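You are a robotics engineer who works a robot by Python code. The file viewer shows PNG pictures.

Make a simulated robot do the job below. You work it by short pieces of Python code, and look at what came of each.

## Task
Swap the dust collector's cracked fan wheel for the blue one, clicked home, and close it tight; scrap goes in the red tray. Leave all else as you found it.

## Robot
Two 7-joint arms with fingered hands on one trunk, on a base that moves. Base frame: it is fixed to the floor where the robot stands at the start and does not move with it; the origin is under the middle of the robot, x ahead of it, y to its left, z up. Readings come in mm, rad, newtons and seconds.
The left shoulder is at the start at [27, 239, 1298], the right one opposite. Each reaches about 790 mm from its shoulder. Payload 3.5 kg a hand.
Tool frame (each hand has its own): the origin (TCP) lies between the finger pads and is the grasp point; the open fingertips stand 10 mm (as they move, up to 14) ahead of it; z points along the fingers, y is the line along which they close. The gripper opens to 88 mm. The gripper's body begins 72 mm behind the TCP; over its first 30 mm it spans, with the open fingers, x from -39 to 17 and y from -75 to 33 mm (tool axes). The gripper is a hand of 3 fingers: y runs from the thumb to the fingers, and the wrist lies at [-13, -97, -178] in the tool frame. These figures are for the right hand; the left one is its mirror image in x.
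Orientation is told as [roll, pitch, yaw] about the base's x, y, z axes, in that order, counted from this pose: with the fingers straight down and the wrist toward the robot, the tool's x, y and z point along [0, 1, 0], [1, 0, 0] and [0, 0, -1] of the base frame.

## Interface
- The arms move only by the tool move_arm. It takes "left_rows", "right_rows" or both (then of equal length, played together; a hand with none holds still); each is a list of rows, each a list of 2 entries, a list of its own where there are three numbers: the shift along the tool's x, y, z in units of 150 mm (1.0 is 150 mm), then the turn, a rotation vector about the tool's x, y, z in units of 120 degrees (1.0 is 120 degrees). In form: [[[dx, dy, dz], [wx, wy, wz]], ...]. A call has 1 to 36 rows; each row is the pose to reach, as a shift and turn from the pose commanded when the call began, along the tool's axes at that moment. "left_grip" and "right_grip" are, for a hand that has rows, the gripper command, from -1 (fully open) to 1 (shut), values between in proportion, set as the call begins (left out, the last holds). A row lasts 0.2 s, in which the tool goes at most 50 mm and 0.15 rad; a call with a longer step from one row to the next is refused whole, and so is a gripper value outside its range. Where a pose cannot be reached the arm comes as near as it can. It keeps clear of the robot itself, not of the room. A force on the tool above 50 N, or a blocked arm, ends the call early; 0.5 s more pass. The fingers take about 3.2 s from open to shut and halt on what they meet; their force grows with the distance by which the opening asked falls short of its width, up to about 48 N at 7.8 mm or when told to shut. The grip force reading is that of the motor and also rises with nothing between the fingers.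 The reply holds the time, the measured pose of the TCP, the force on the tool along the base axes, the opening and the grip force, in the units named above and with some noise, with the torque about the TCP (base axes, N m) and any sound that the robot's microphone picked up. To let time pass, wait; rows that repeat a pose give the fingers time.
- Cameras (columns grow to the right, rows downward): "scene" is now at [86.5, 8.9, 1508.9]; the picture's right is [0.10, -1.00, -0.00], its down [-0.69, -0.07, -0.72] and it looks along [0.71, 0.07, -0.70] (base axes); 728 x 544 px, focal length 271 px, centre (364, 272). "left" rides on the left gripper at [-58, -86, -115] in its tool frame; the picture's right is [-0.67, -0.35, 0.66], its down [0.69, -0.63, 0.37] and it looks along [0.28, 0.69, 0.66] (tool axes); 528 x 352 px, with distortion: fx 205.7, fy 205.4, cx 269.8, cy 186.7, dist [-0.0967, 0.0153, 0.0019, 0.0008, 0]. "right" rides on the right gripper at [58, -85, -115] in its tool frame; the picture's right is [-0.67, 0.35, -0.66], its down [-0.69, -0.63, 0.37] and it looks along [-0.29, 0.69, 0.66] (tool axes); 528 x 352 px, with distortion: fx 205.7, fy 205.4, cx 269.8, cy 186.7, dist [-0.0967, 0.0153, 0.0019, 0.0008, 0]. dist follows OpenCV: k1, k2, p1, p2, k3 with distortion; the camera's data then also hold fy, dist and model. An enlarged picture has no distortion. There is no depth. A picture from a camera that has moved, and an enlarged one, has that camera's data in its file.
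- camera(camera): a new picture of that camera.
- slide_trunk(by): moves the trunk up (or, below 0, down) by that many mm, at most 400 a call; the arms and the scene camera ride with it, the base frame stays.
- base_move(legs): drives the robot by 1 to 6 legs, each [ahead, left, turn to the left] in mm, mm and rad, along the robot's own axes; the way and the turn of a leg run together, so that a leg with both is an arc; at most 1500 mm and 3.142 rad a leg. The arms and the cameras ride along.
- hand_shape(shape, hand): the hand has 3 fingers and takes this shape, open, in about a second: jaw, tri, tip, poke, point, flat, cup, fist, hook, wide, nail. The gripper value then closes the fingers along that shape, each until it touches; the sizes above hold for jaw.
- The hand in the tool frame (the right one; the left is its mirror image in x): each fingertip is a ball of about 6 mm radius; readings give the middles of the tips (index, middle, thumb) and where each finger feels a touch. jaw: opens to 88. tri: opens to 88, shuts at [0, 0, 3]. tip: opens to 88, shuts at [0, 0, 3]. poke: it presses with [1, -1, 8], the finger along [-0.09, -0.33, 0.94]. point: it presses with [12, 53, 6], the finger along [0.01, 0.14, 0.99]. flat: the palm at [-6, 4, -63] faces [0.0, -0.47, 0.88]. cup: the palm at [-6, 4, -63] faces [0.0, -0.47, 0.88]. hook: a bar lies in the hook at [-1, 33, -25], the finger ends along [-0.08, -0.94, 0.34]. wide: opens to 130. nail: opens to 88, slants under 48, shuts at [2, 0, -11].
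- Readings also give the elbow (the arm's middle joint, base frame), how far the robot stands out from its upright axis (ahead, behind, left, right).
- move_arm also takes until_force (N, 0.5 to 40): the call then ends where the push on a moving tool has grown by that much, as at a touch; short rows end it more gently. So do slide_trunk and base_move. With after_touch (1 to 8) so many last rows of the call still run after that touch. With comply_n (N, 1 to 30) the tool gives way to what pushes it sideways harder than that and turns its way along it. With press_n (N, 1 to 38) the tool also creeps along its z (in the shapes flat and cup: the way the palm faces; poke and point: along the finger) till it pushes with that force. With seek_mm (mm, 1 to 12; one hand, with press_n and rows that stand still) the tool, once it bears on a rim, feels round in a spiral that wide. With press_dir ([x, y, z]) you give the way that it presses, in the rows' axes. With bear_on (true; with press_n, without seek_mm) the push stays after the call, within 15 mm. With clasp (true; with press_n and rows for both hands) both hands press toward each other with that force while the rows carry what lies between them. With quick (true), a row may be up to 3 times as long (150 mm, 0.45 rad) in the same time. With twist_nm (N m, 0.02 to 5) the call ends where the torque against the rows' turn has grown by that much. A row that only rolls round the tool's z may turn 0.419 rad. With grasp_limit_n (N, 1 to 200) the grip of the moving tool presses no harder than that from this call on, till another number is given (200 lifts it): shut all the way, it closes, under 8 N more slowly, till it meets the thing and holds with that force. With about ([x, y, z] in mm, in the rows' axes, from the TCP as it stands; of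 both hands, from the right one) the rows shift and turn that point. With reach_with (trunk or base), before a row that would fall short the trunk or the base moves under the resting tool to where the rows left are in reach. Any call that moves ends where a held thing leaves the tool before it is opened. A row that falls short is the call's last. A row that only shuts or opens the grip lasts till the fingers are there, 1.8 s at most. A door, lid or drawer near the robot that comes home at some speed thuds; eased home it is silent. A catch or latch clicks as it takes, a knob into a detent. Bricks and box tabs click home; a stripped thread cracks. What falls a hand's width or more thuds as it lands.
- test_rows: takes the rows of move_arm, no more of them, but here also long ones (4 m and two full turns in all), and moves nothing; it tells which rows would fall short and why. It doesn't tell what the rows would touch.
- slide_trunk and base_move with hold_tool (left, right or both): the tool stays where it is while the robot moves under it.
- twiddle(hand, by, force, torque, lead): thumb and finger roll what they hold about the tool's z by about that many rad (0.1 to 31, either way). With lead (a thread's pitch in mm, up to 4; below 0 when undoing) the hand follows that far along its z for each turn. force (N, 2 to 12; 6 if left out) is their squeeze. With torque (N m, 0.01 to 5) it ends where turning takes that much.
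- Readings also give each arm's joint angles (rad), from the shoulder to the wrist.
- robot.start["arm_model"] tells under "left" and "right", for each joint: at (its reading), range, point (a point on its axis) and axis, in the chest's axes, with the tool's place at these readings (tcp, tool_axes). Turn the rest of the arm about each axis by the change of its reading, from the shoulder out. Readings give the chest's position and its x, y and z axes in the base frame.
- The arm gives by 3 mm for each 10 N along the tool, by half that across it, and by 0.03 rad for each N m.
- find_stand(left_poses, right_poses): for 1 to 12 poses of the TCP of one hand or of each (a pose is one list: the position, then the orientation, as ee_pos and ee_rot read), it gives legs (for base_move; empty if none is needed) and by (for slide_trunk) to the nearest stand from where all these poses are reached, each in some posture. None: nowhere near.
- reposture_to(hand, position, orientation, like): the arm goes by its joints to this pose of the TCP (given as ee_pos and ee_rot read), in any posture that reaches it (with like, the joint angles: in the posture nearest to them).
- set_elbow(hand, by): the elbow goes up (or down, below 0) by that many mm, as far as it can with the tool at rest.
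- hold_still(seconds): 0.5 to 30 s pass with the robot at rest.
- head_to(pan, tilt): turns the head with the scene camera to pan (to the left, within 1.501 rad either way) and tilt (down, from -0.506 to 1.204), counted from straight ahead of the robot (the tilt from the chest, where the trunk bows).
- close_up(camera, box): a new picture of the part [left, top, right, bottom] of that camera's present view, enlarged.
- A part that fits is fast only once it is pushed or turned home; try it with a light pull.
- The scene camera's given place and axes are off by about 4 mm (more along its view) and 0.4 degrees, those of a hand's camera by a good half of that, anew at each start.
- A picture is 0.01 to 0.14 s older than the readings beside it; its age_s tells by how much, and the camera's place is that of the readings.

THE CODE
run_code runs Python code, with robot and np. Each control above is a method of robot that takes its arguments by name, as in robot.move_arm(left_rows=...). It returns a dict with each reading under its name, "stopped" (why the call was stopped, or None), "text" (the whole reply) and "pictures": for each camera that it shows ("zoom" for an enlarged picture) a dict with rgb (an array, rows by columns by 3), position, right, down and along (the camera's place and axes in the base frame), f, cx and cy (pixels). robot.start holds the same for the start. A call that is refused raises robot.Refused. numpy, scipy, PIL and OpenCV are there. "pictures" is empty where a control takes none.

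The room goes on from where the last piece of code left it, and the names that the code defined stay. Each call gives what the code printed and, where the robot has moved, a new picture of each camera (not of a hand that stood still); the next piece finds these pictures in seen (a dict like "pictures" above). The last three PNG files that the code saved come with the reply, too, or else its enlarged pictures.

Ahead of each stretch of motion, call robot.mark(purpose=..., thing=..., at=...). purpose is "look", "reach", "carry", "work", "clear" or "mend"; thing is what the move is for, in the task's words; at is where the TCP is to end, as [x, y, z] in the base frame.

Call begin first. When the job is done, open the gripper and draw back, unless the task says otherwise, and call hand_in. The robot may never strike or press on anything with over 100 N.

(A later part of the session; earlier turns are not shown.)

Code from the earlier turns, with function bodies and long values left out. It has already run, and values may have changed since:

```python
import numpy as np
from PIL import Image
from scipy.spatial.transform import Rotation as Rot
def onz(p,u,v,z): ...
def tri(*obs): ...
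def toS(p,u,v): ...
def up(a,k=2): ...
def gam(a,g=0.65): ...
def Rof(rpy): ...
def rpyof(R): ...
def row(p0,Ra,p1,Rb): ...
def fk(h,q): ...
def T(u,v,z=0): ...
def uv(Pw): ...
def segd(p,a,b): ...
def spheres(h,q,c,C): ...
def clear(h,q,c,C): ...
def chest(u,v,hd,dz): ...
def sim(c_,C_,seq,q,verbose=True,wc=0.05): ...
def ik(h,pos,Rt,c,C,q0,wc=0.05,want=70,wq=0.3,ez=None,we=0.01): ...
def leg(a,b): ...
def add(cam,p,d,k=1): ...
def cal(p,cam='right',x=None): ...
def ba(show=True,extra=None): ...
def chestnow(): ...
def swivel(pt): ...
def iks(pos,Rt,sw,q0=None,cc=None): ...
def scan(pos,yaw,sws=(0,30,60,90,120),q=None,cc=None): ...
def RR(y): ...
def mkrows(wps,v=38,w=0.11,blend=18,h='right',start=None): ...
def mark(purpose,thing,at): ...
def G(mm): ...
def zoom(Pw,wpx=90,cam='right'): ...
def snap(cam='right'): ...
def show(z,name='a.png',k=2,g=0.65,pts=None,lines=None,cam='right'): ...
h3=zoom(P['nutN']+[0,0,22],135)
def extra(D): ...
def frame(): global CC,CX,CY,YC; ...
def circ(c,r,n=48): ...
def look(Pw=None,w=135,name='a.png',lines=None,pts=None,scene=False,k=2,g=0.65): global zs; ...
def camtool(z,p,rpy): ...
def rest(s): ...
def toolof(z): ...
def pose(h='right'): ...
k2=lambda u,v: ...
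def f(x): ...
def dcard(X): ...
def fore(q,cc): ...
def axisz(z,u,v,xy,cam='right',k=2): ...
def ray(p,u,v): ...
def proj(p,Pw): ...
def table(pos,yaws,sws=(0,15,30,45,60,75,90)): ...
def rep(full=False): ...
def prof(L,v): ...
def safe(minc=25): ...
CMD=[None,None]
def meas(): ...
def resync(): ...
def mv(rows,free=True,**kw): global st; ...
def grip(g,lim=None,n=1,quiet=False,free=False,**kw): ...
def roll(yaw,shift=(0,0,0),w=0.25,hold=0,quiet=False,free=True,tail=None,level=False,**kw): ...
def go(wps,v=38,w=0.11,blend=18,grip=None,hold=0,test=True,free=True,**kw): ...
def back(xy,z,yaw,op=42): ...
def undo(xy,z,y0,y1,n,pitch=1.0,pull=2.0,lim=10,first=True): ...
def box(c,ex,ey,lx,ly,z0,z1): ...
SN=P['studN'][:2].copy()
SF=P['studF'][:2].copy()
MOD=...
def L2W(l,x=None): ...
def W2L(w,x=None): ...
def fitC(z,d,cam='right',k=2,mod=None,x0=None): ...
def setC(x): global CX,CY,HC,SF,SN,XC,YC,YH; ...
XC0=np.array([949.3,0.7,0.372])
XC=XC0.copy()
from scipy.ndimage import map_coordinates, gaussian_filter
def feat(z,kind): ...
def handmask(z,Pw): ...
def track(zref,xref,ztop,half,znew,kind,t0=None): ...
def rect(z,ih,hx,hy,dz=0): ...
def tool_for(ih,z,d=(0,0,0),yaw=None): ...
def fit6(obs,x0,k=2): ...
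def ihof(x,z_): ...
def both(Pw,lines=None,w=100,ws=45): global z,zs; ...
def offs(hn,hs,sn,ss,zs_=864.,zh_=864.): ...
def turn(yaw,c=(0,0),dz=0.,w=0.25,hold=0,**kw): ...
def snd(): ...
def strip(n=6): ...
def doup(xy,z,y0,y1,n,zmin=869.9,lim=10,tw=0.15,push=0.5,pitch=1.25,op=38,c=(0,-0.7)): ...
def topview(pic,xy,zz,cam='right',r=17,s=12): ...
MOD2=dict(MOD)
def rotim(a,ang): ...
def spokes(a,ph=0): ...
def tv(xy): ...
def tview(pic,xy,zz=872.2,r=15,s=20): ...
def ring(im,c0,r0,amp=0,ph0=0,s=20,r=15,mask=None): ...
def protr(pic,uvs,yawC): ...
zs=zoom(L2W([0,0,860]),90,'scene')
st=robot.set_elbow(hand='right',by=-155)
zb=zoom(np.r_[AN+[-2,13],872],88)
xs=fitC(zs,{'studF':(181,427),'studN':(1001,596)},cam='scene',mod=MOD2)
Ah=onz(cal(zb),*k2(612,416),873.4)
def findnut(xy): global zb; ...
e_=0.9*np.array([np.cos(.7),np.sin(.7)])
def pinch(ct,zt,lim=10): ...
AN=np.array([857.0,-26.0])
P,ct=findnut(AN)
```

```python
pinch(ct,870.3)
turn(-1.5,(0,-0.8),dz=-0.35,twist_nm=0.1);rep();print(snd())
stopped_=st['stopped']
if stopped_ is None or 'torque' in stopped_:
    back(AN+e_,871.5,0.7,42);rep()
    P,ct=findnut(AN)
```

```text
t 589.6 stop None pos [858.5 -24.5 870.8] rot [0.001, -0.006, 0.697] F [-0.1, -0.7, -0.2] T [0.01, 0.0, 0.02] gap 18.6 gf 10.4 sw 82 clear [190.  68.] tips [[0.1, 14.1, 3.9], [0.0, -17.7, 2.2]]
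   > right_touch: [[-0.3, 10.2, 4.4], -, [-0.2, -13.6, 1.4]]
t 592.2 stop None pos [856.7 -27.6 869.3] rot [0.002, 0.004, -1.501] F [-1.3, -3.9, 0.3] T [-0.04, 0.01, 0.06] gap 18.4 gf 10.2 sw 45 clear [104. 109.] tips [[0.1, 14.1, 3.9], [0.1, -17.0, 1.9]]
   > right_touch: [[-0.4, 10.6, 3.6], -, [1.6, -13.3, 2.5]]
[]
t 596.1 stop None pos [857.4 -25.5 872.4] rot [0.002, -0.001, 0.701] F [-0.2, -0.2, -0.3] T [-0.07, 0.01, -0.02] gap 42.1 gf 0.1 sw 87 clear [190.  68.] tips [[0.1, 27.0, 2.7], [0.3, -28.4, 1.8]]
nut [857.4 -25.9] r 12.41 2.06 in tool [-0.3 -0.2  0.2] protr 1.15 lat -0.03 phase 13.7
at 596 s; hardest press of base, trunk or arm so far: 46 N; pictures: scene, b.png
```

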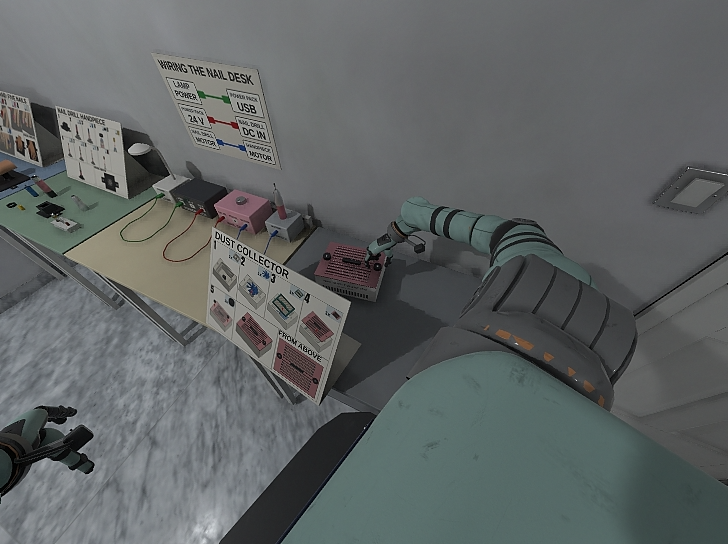

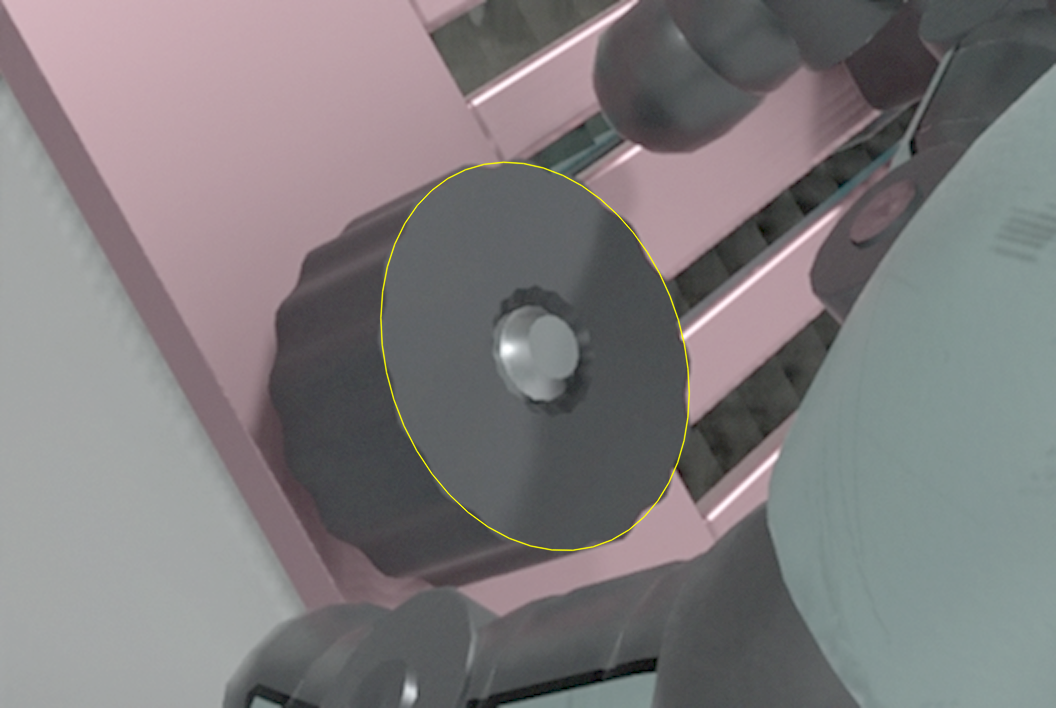

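```python
pinch(ct,869.6,lim=14)
turn(-0.3,(0,-0.9),dz=-0.1,w=0.05,twist_nm=0.11);rep(True);print(snd())
try: P,ct=findnut(AN)
except AssertionError: print('fit?')
both(np.r_[AN,870],w=110)
```

```text
t 597.8 stop None pos [858.7 -25.5 869.4] rot [0.003, -0.001, 0.697] F [-0.1, 0.7, 0.3] T [0.03, -0.03, -0.03] gap 18.9 gf 13.5 sw 87 clear [190.  67.] tips [[1.6, 14.9, 2.6], [0.0, -17.5, 2.2]]
   > right_mean force: [0.68, 0.5, 0.31]
   > right_touch: [[0.9, 11.5, 3.0], -, [-0.1, -13.7, 1.8]]
t 603.1 stop None pos [859.  -26.2 870.5] rot [-0.002, -0.006, -0.297] F [-2.2, -3.7, 0.5] T [-0.03, 0.03, 0.07] gap 18.2 gf 14.0 sw 97 clear [158. 136.] tips [[1.6, 14.9, 2.6], [0.3, -17.1, 2.4]]
   q [-0.02, 1.25, -0.45, 1.6, 0.94, -0.61, 0.79] elbow [ 137.5  265.2 1182.3] uv [477.  354.9 870.5] chest z 1291.8
   > right_touch: [[0.9, 10.9, 2.8], -, [1.0, -13.6, 2.2]]
[]
nut [858.1 -25.6] r 12.44 2.06 in tool [ 0.3 -1.1 -1.8] protr 1.26 lat 0.01 phase 5.9
tool [859.  -26.2 870.5] [-0.002, -0.006, -0.297] CMD [858.3 -26.3 869.5]
at 603 s; hardest press of base, trunk or arm so far: 46 N; pictures: scene, right, b.png, a.png, s.png
```

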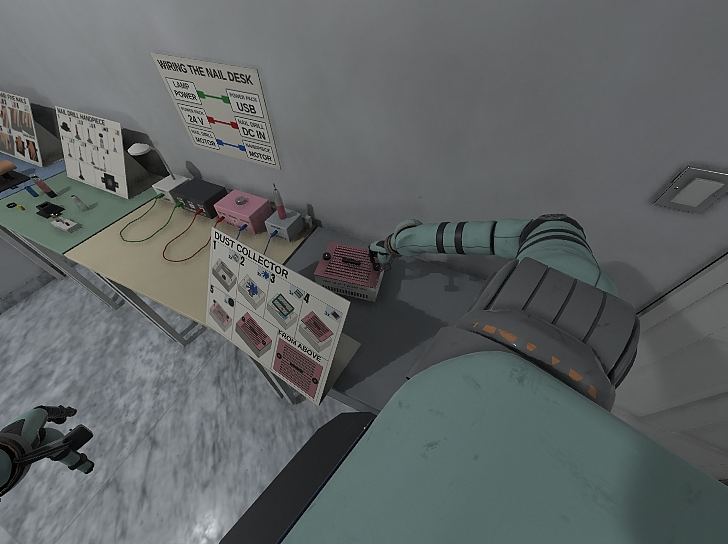

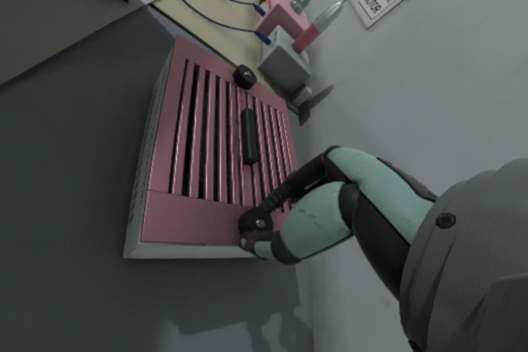

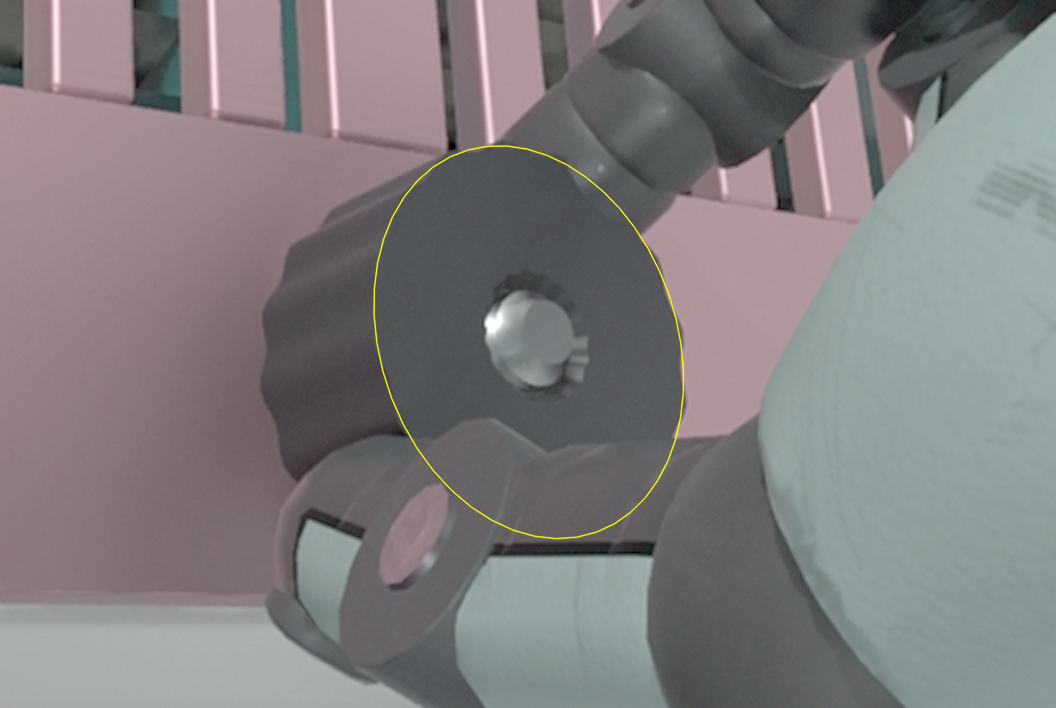

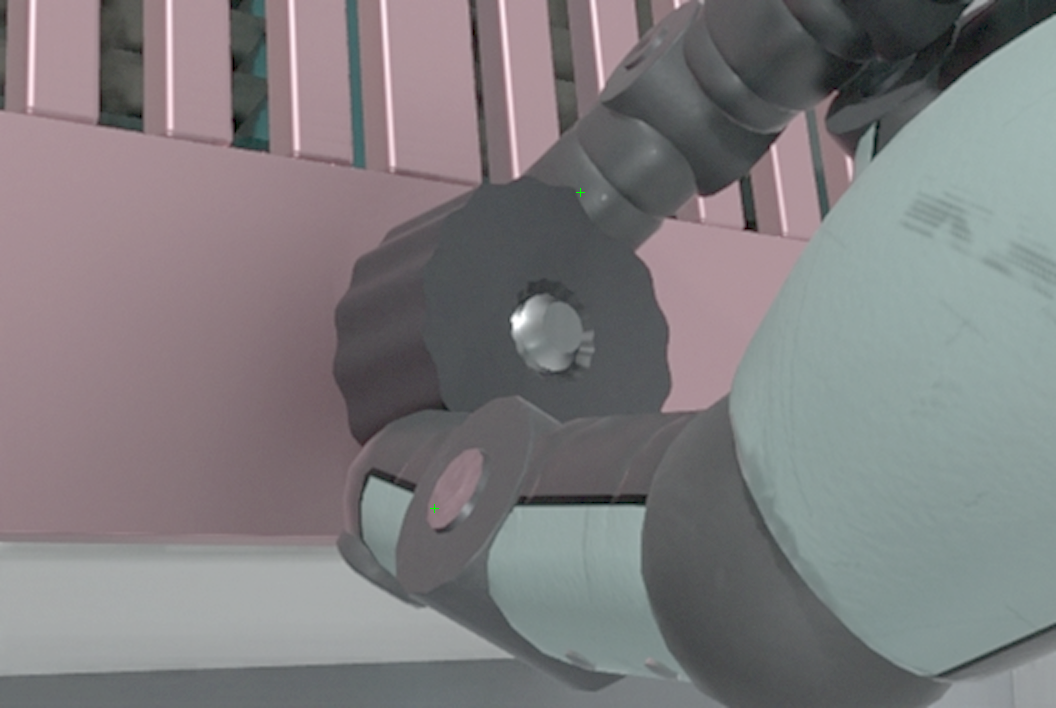

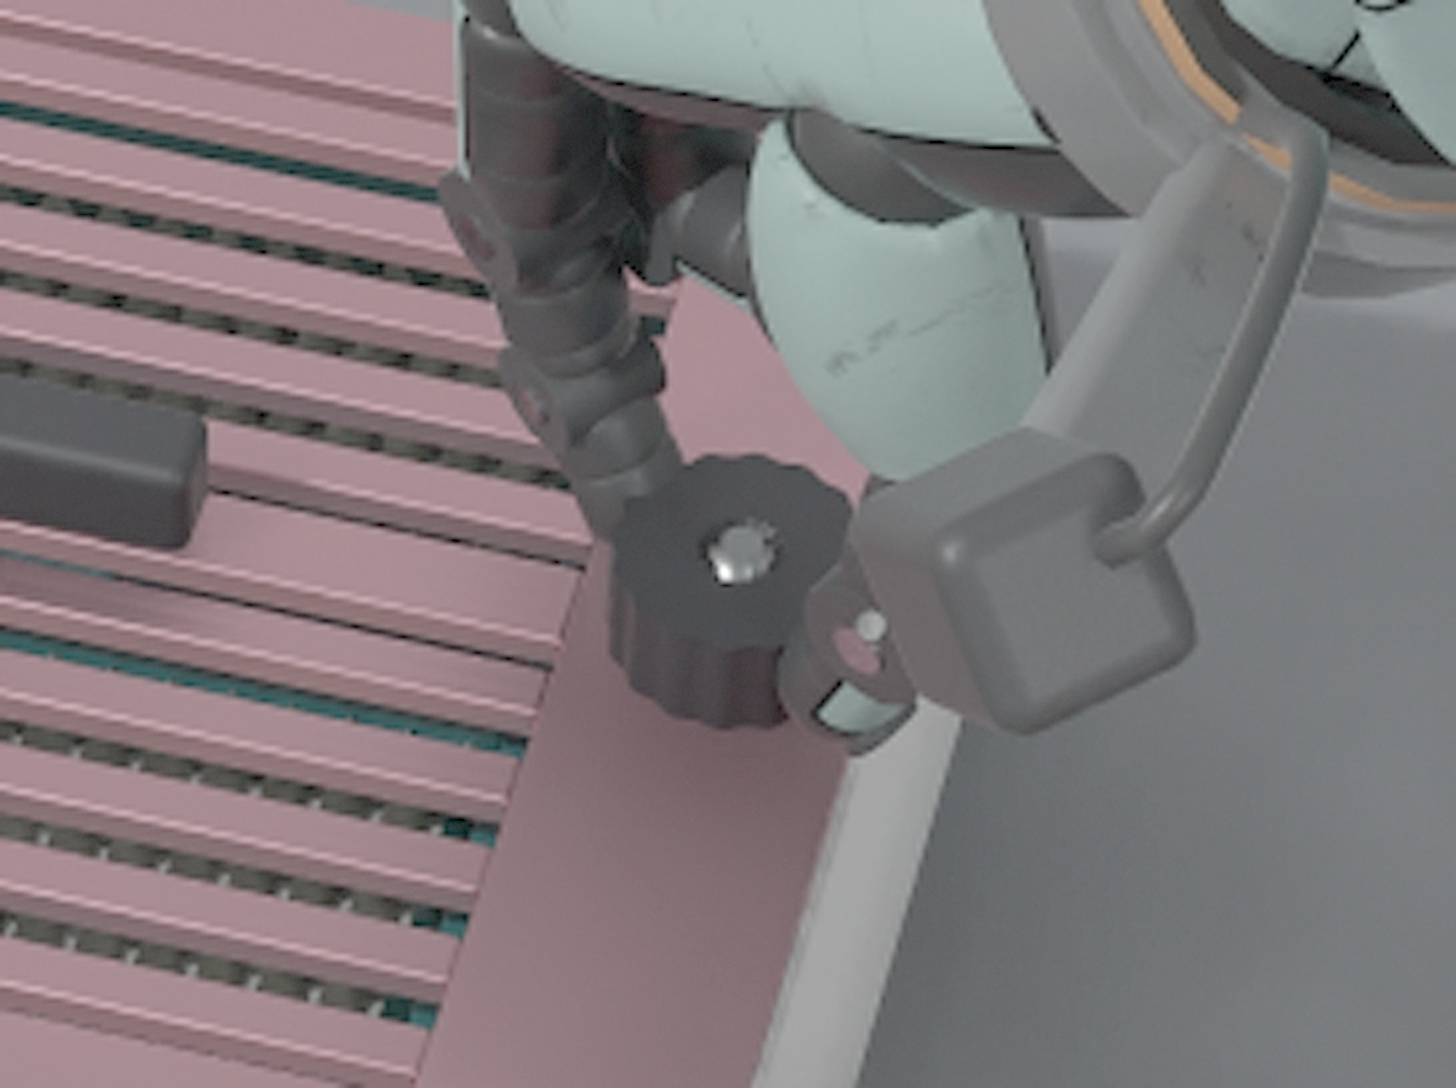

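```python
def snug(angs,tw,relief=0.28,dz=0.2,**kw):
    Ft=CMD[1].T@np.array(st.get('right_mean force',st['right_contact_force']));s=np.r_[relief*Ft[:2],dz];c=np.array([0,-1.0,0])
    rows=[[list(map(float,(s*min(1,(i+1)/2)+c-Rot.from_euler('z',a).apply(c))/150)),[0,0,float(a/np.radians(120))]] for i,a in enumerate(angs)]
    mv(rows,free=False,twist_nm=tw,**kw);rep(True);print(snd())
    try: return findnut(AN)
    except AssertionError: print('fit?')
snug([0.02,0.05,0.09,0.13,0.17,0.21,0.25,0.27,0.27],0.1)
```

```text
t 605.0 stop None pos [857.5 -29.4 869.7] rot [0.003, -0.001, -0.567] F [-1.9, 0.2, 0.5] T [0.0, -0.02, 0.13] gap 18.3 gf 13.6 sw 86 clear [145. 125.] tips [[2.3, 13.8, 4.2], [0.3, -17.1, 2.4]]
   q [-0.06, 1.13, -0.32, 1.65, 0.77, -0.89, 1.17] elbow [ 133.7  248.4 1155.6] uv [474.9 357.8 869.7] chest z 1292.3
   > right_touch: [[2.3, 11.3, 4.0], -, [1.8, -13.6, 1.4]]
[]
nut [857.  -27.2] r 12.32 2.02 in tool [ 1.6 -1.6 -2.5] protr 1.28 lat -0.03 phase 17.3
at 605 s; hardest press of base, trunk or arm so far: 46 N; pictures: scene, right, b.png
```

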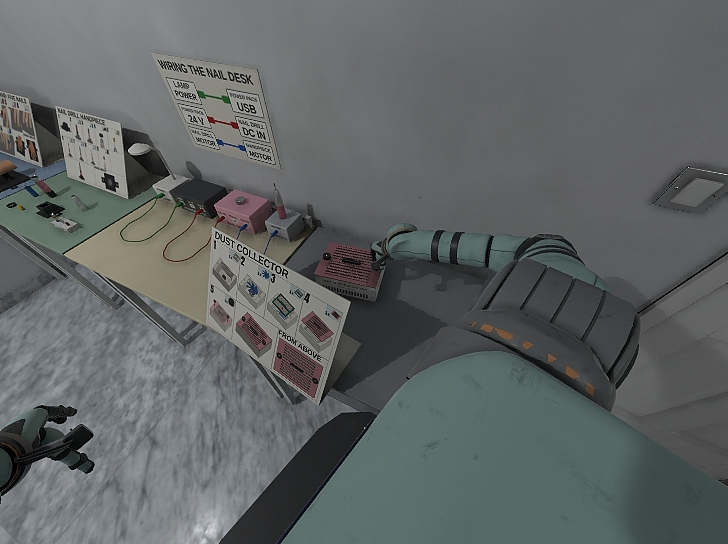

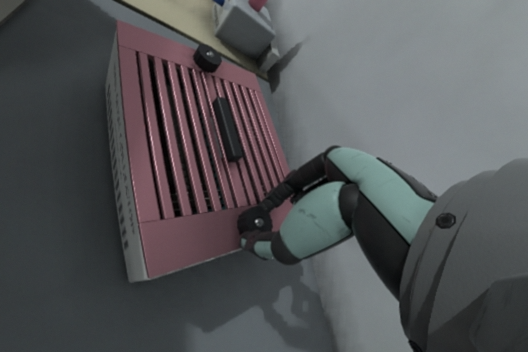

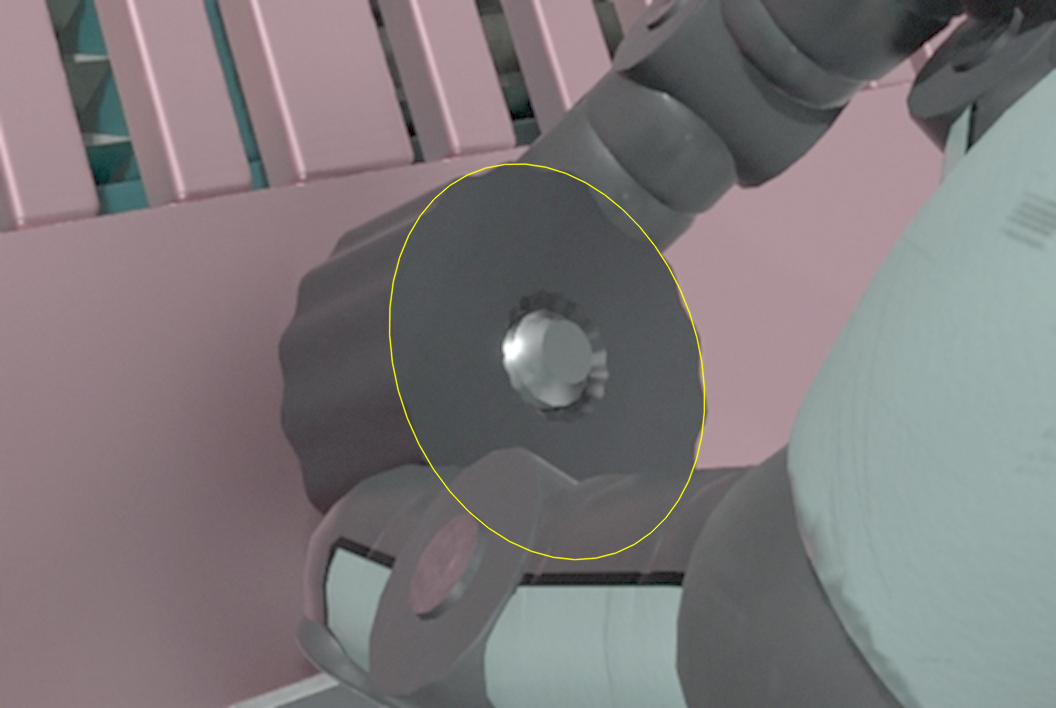

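```python
snug([0.02,0.05,0.09,0.13,0.16,0.18,0.18],0.1,relief=0.15)
```

```text
t 606.6 stop None pos [857.8 -27.1 869. ] rot [-0.001, -0.002, -0.748] F [-1.6, -0.5, 0.0] T [-0.03, -0.04, 0.18] gap 18.2 gf 14.0 sw 80 clear [139. 120.] tips [[2.3, 13.8, 4.2], [0.3, -17.1, 2.4]]
   q [-0.06, 1.05, -0.27, 1.67, 0.71, -1.09, 1.38] elbow [ 134.9  236.6 1134.9] uv [475.6 355.6 869. ] chest z 1292.3
   > right_touch: [[0.8, 10.7, 4.2], -, [1.9, -14.4, 1.5]]
[]
nut [857.7 -24.5] r 12.22 2.02 in tool [ 1.9 -1.8 -3.2] protr 1.23 lat -0.07 phase 8.6
at 607 s; hardest press of base, trunk or arm so far: 46 N; pictures: scene, right, b.png
```

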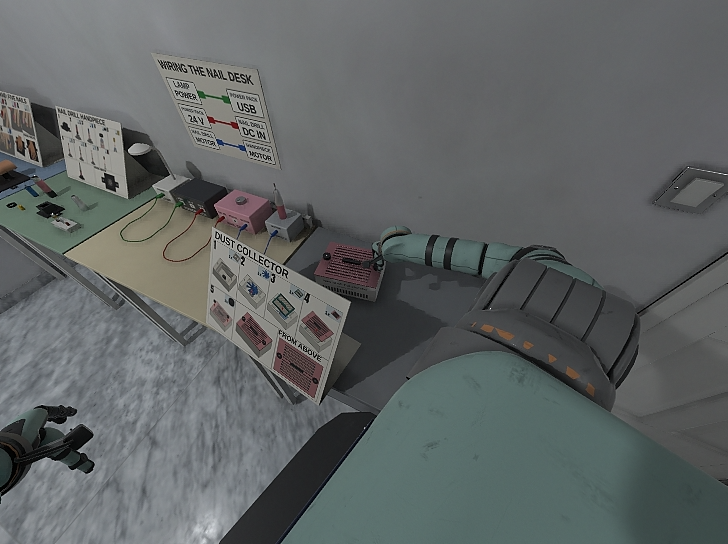

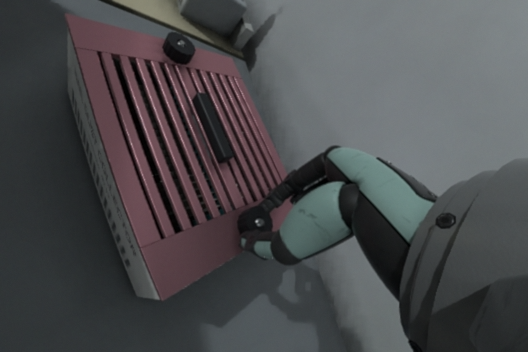

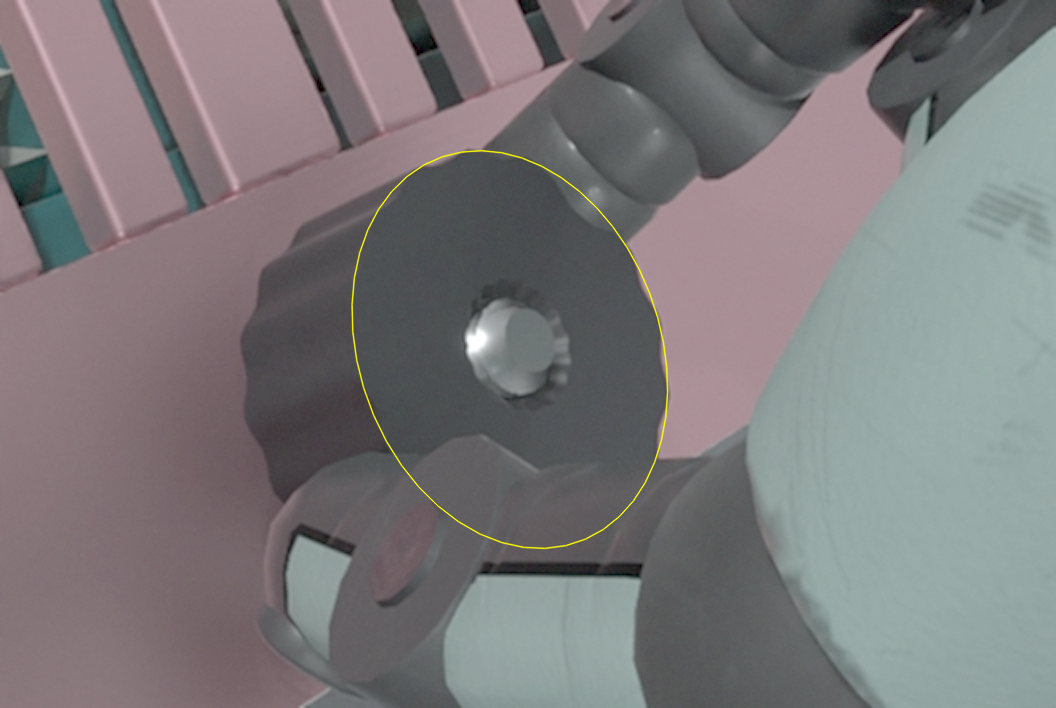

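```python
snug([0.0,0.02,0.05,0.09,0.13,0.16,0.18,0.18],0.12,relief=0.15,dz=0.0,grasp_limit_n=17)
```

```text
t 608.2 stop None pos [853.8 -28.9 868. ] rot [0.002, 0.004, -0.929] F [-4.7, -2.9, 0.5] T [-0.01, -0.01, 0.13] gap 17.3 gf 17.0 sw 73 clear [132. 111.] tips [[0.4, 14.0, 3.0], [3.9, -17.2, 2.1]]
   q [-0.04, 0.98, -0.23, 1.68, 0.69, -1.28, 1.57] elbow [ 143.1  227.7 1117.4] uv [471.3 356.7 868. ] chest z 1291.1
   > right_touch: [[2.4, 11.0, 2.2], -, [3.1, -13.3, 1.9]]
[]
nut [856.  -24.1] r 12.14 2.0 in tool [ 4.6 -2.5 -4.2] protr 1.28 lat -0.04 phase 22.5
at 608 s; hardest press of base, trunk or arm so far: 46 N; pictures: scene, right, b.png
```

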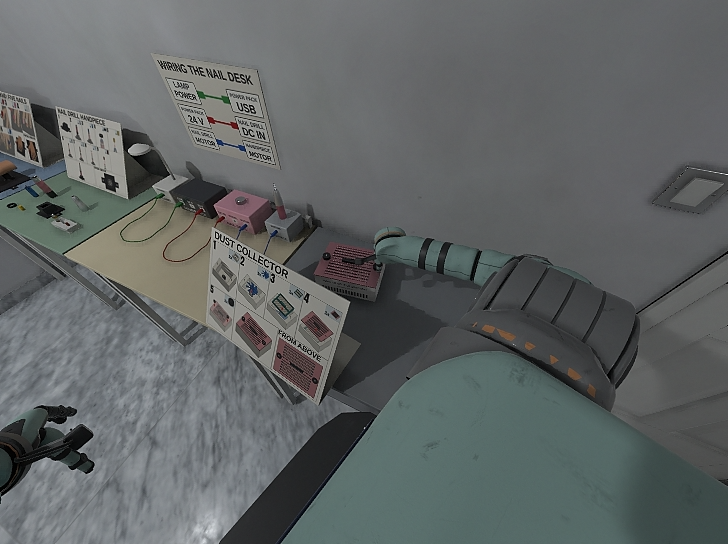

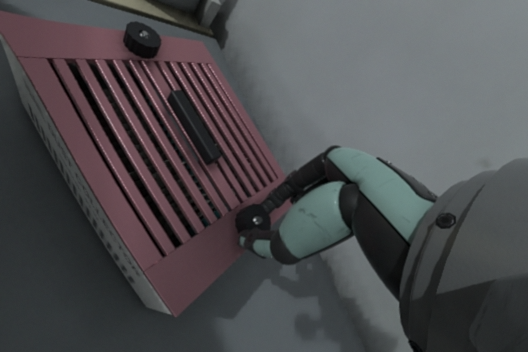

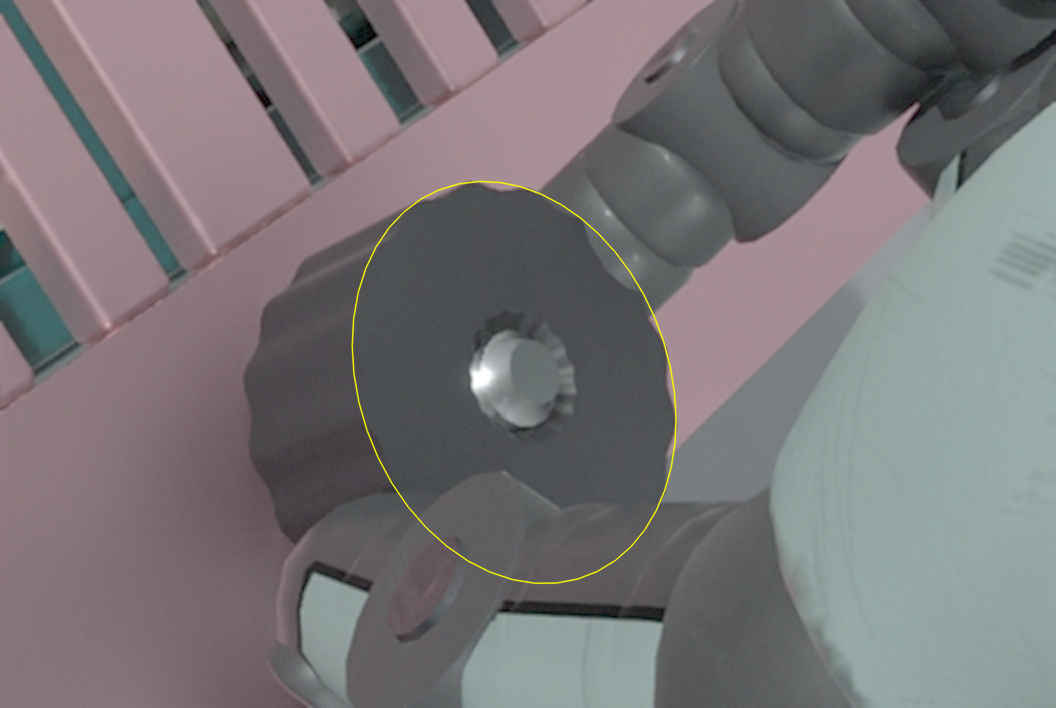

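```python
r=robot.camera(camera='right');print([k for k in r]);print(r['text'][:600]);print('----');print(st['text'])
snap('scene');zs=zoom(L2W([0,0,860]),90,'scene');show(zs,'s.png',cam='scene',pts=[L2W(MOD2[n]) for n in MOD2 if n[0] in 'cs'])
```

```text
['stopped', 'text', 'taken', 'pictures']
taken
----
time: 608.2
left_ee_pos: [975.6, 636.7, 1026.7]
left_ee_rot: [-0.001, 0.002, -0.132]
left_contact_force: [-0.3, 0.5, -0.4]
left_wrist_torque: [-0.03, 0.02, 0.01]
left_finger_gap: 87.7
left_gripper_force: 0.1
left_shape: jaw
left_fingertips: [[-4.3, 49.1, 2.0], [7.8, 50.5, 2.8], [-0.8, -49.5, 1.6]]
left_joint angles: [0.569, 0.77, -0.668, 2.225, 1.121, -2.014, 1.712]
left_elbow: [786.4, 919.7, 1117.3]
right_ee_pos: [853.5, -30.8, 868.4]
right_ee_rot: [0.001, 0.003, -0.931]
right_contact_force: [-4.7, -2.9, 0.5]
right_wrist_torque: [-0.01, -0.01, 0.13]
right_finger_gap: 17.3
right_gripper_force: 17.0
right_shape: tip
right_fingertips: [[0.4, 14.0, 3.0], [-7.7, -2.1, -49.2], [3.9, -17.2, 2.1]]
right_touch: [[2.4, 11.0, 2.2], -, [3.1, -13.3, 1.9]]
right_joint angles: [-0.037, 0.983, -0.23, 1.679, 0.691, -1.281, 1.571]
right_elbow: [508.8, 44.1, 1117.4]
right joints allow a turn about the tool's z of: [2.094, -0.698]
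trunk travel left (down, up): [-367.0, 88.0]
robot x, y, heading: [539.9, 530.0, -0.131]
stands out: [481.0, 253.0, 493.0, 559.0]
chest position: [519.1, 530.4, 1291.1]
chest axes: [[0.9909, -0.133, -0.0223], [0.133, 0.9911, 0.0013], [0.022, -0.0042, 0.9998]]
head pan, tilt: [-0.848, 0.852]
hardest press of base, trunk or arm so far: 46 N
stops so far: 1
at 608 s; hardest press of base, trunk or arm so far: 46 N; pictures: s.png
```

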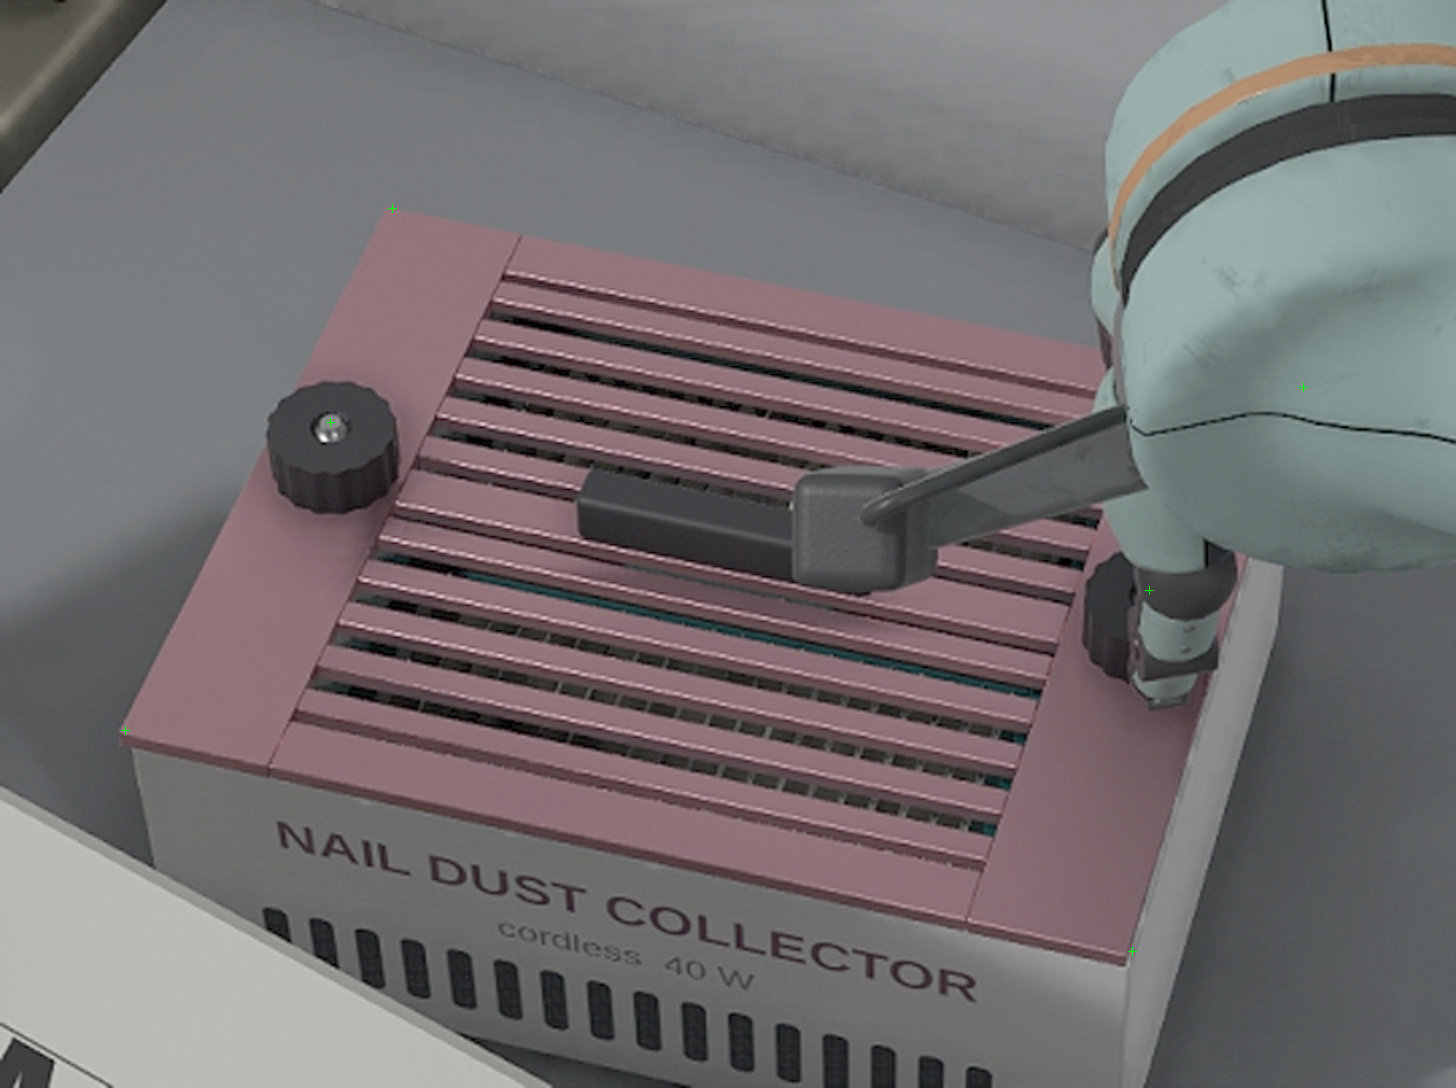

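```python
def findnut(xy):
    global zb,PH
    snap();zb=zoom(np.r_[xy,872],88);im,el,az=tview(zb,xy,r=17)
    L=np.log(im+6);G_=np.sqrt(np.sqrt(sum(gaussian_filter(L[:,:,k],3.0,order=o)**2 for k in range(3) for o in((0,1),(1,0)))))
    th=np.linspace(0,2*np.pi,90,endpoint=False)
    sc=lambda a,b,r_: map_coordinates(G_,[(17-(b+r_*np.sin(th)))*20,(17+a+r_*np.cos(th))*20],order=1).mean()
    c=max(((a,b) for a in np.arange(-4,4,0.2) for b in np.arange(-4,4,0.2)),key=lambda c: 2*sc(*c,12.3)+sc(*c,4.05)+0.5*sc(c[0]+0.7,c[1],2.05))
    xo,_=ring(im,c,12.3,0.22,r=17);xs_,_=ring(im,(xo[0]+0.7,xo[1]),2.05,r=17)
    P=xy+xo[0]*np.array([np.cos(az),np.sin(az)])+xo[1]*np.array([-np.sin(az),np.cos(az)]);p_,R_=toolof(zb);cp=cal(zb)['position']
    P3=cp+(np.r_[P,872.2]-cp)*12.36/xo[2];ct=R_.T@(P3-p_);PH=np.degrees(xo[3]/10+az-XC[2])%22.5
    print('nut',P3,'r',round(xo[2],2),round(xs_[2],2),'in tool',ct,'protr',round((xs_[0]-xo[0])*np.tan(el)*12.36/xo[2],2),'lat',round(xs_[1]-xo[1],2),'phase',round(PH,1))
    show(zb,'b.png',g=0.5,lines=[circ(P3,12.4)])
    assert abs(xo[2]-12.3)<0.35 and abs(xs_[1]-xo[1])<0.4
    return P,ct
def snug(angs,tw,s,xy,**kw):
    s=np.array(s,float);c=np.array([0,-1.0,0])
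    rows=[[list(map(float,(s*min(1,(i+1)/2)+c-Rot.from_euler('z',a).apply(c))/150)),[0,0,float(a/np.radians(120))]] for i,a in enumerate(angs)]
    mv(rows,free=False,twist_nm=tw,**kw);rep(True);print(snd(),'F tool',CMD[1].T@np.array(st['right_contact_force']))
    try: return findnut(xy)
    except AssertionError: print('fit?')
findnut(AN)
snug([0.0,0.02,0.05,0.09,0.13,0.17,0.19],0.14,(1.8,0,0),AN)
```

```text
nut [856.1 -26.  870.1] r 12.14 2.0 in tool [ 3.6 -0.9 -2.1] protr 1.31 lat -0.04 phase 0.0
t 610.1 stop None pos [854.4 -27.8 869.8] rot [0.0, 0.006, -1.122] F [-6.8, -1.9, 0.3] T [-0.01, -0.01, 0.19] gap 17.3 gf 17.1 sw 66 clear [119. 109.] tips [[2.0, 13.7, 3.7], [-1.3, -16.9, 1.6]]
   q [0.0, 0.9, -0.2, 1.67, 0.68, -1.49, 1.75] elbow [ 157.2  216.3 1100.9] uv [472.1 355.7 869.8] chest z 1291.1
   > right_touch: [[1.7, 11.1, 3.1], -, [0.3, -12.9, 2.7]]
[] F tool [-6.9 -1.3 -0.3]
nut [856.2 -25.8 872.1] r 12.35 2.02 in tool [ 2.5 -1.  -2.3] protr 1.29 lat -0.06 phase 22.2
at 610 s; hardest press of base, trunk or arm so far: 46 N; pictures: scene, right, b.png
```

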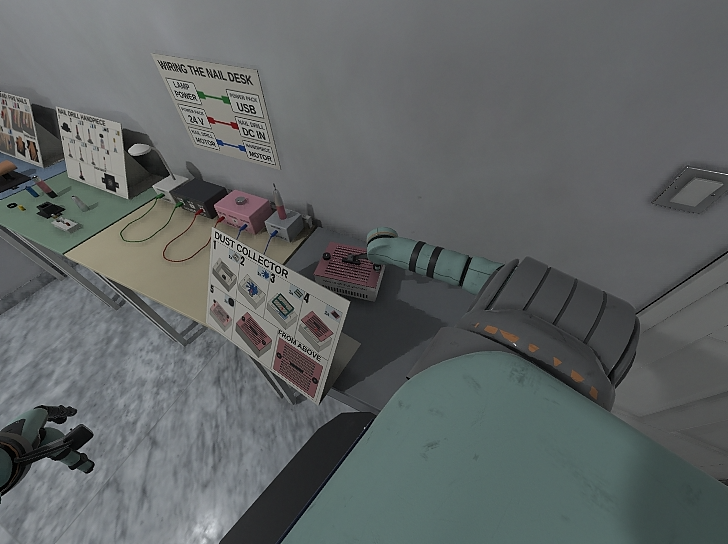

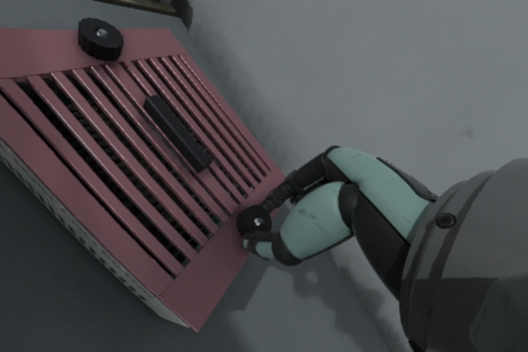

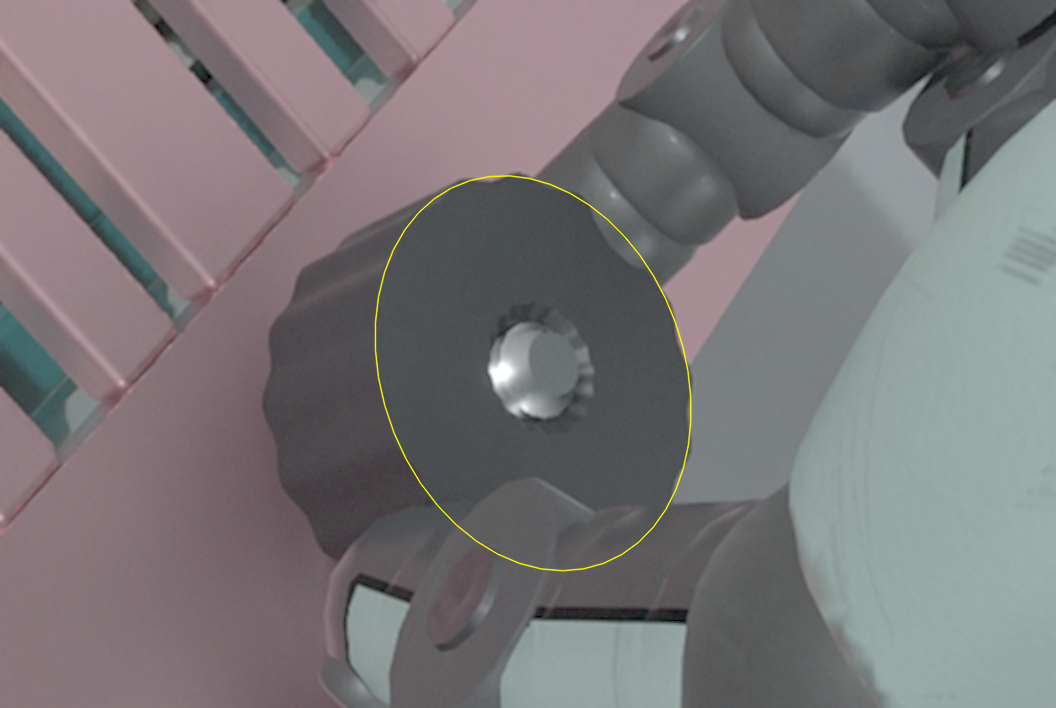

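```python
p3,R3=toolof(h3);dy=XC[2]-XC0[2]
pv=np.r_[856.3,-25.8,0]+Rot.from_euler('z',dy).apply(p3-np.r_[L2W(MOD['studN'],XC0)[:2],0]);print(pv)
mark('clear','thumb nut',pv)
grip(G(42),lim=10,free=True);safe()
P,ct=findnut(AN)
go([(np.r_[pv[:2],885],rpyof(CMD[1])[2]+0.05),(pv,rpyof(R3)[2]+dy)],v=16,w=0.12,blend=6);safe()
P,ct=findnut(AN);zN_final=zb
pxl=proj(cal(zb),np.r_[P,873.4])[0]
zb2=zoom(np.r_[P,872],135)
o=[protr(h3,(210,191),XC0[2]),protr(zb,pxl,XC[2]),protr(zb2,proj(cal(zb2),np.r_[P,873.4])[0],XC[2])]
Image.fromarray(np.hstack(o)).save('a.png')
```

```text
[853.8 -25.5 909.1]
t 611.9 stop None pos [856.9 -27.8 869.5] rot [0.0, 0.006, -1.119] F [0.2, -0.1, -0.4] T [0.02, 0.02, 0.0] gap 41.8 gf 0.1 sw 66 clear [117. 111.] tips [[-0.3, 26.7, 4.6], [0.2, -27.9, 2.2]]
   > right_mean force: [-1.76, -0.76, -0.1]
nut [857.5 -26.4 871.9] r 12.32 2.03 in tool [ 1.2 -1.  -2.4] protr 1.19 lat -0.0 phase 0.2
t 614.0 stop None pos [854.9 -23.1 909.2] rot [-0.003, 0.002, -0.349] F [0.1, 0.2, 0.7] T [0.0, 0.0, -0.01] gap 42.1 gf 0.1 sw 92 clear [143. 137.] tips [[-0.3, 26.7, 4.6], [0.2, -27.9, 2.2]]
nut [857.3 -23.8 872. ] r 12.34 2.05 in tool [ 0.3  2.5 37.2] protr 1.22 lat 0.01 phase 0.2
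el 55.5 stud [1.2, -0.21, 2.07] outer [0.29, -0.23, 12.36] cham [0.44, -0.24, 4.07] protr 1.328 1.104 phase 0.0
el 55.0 stud [0.02, -0.0, 2.05] outer [-0.84, -0.0, 12.34] cham [-0.65, 0.03, 4.04] protr 1.23 0.957 phase 0.2
el 55.0 stud [0.12, -0.01, 2.06] outer [-0.82, -0.01, 12.33] cham [-0.65, -0.02, 4.06] protr 1.34 1.1 phase 0.0
at 614 s; hardest press of base, trunk or arm so far: 46 N; pictures: scene, right, b.png, a.png
```

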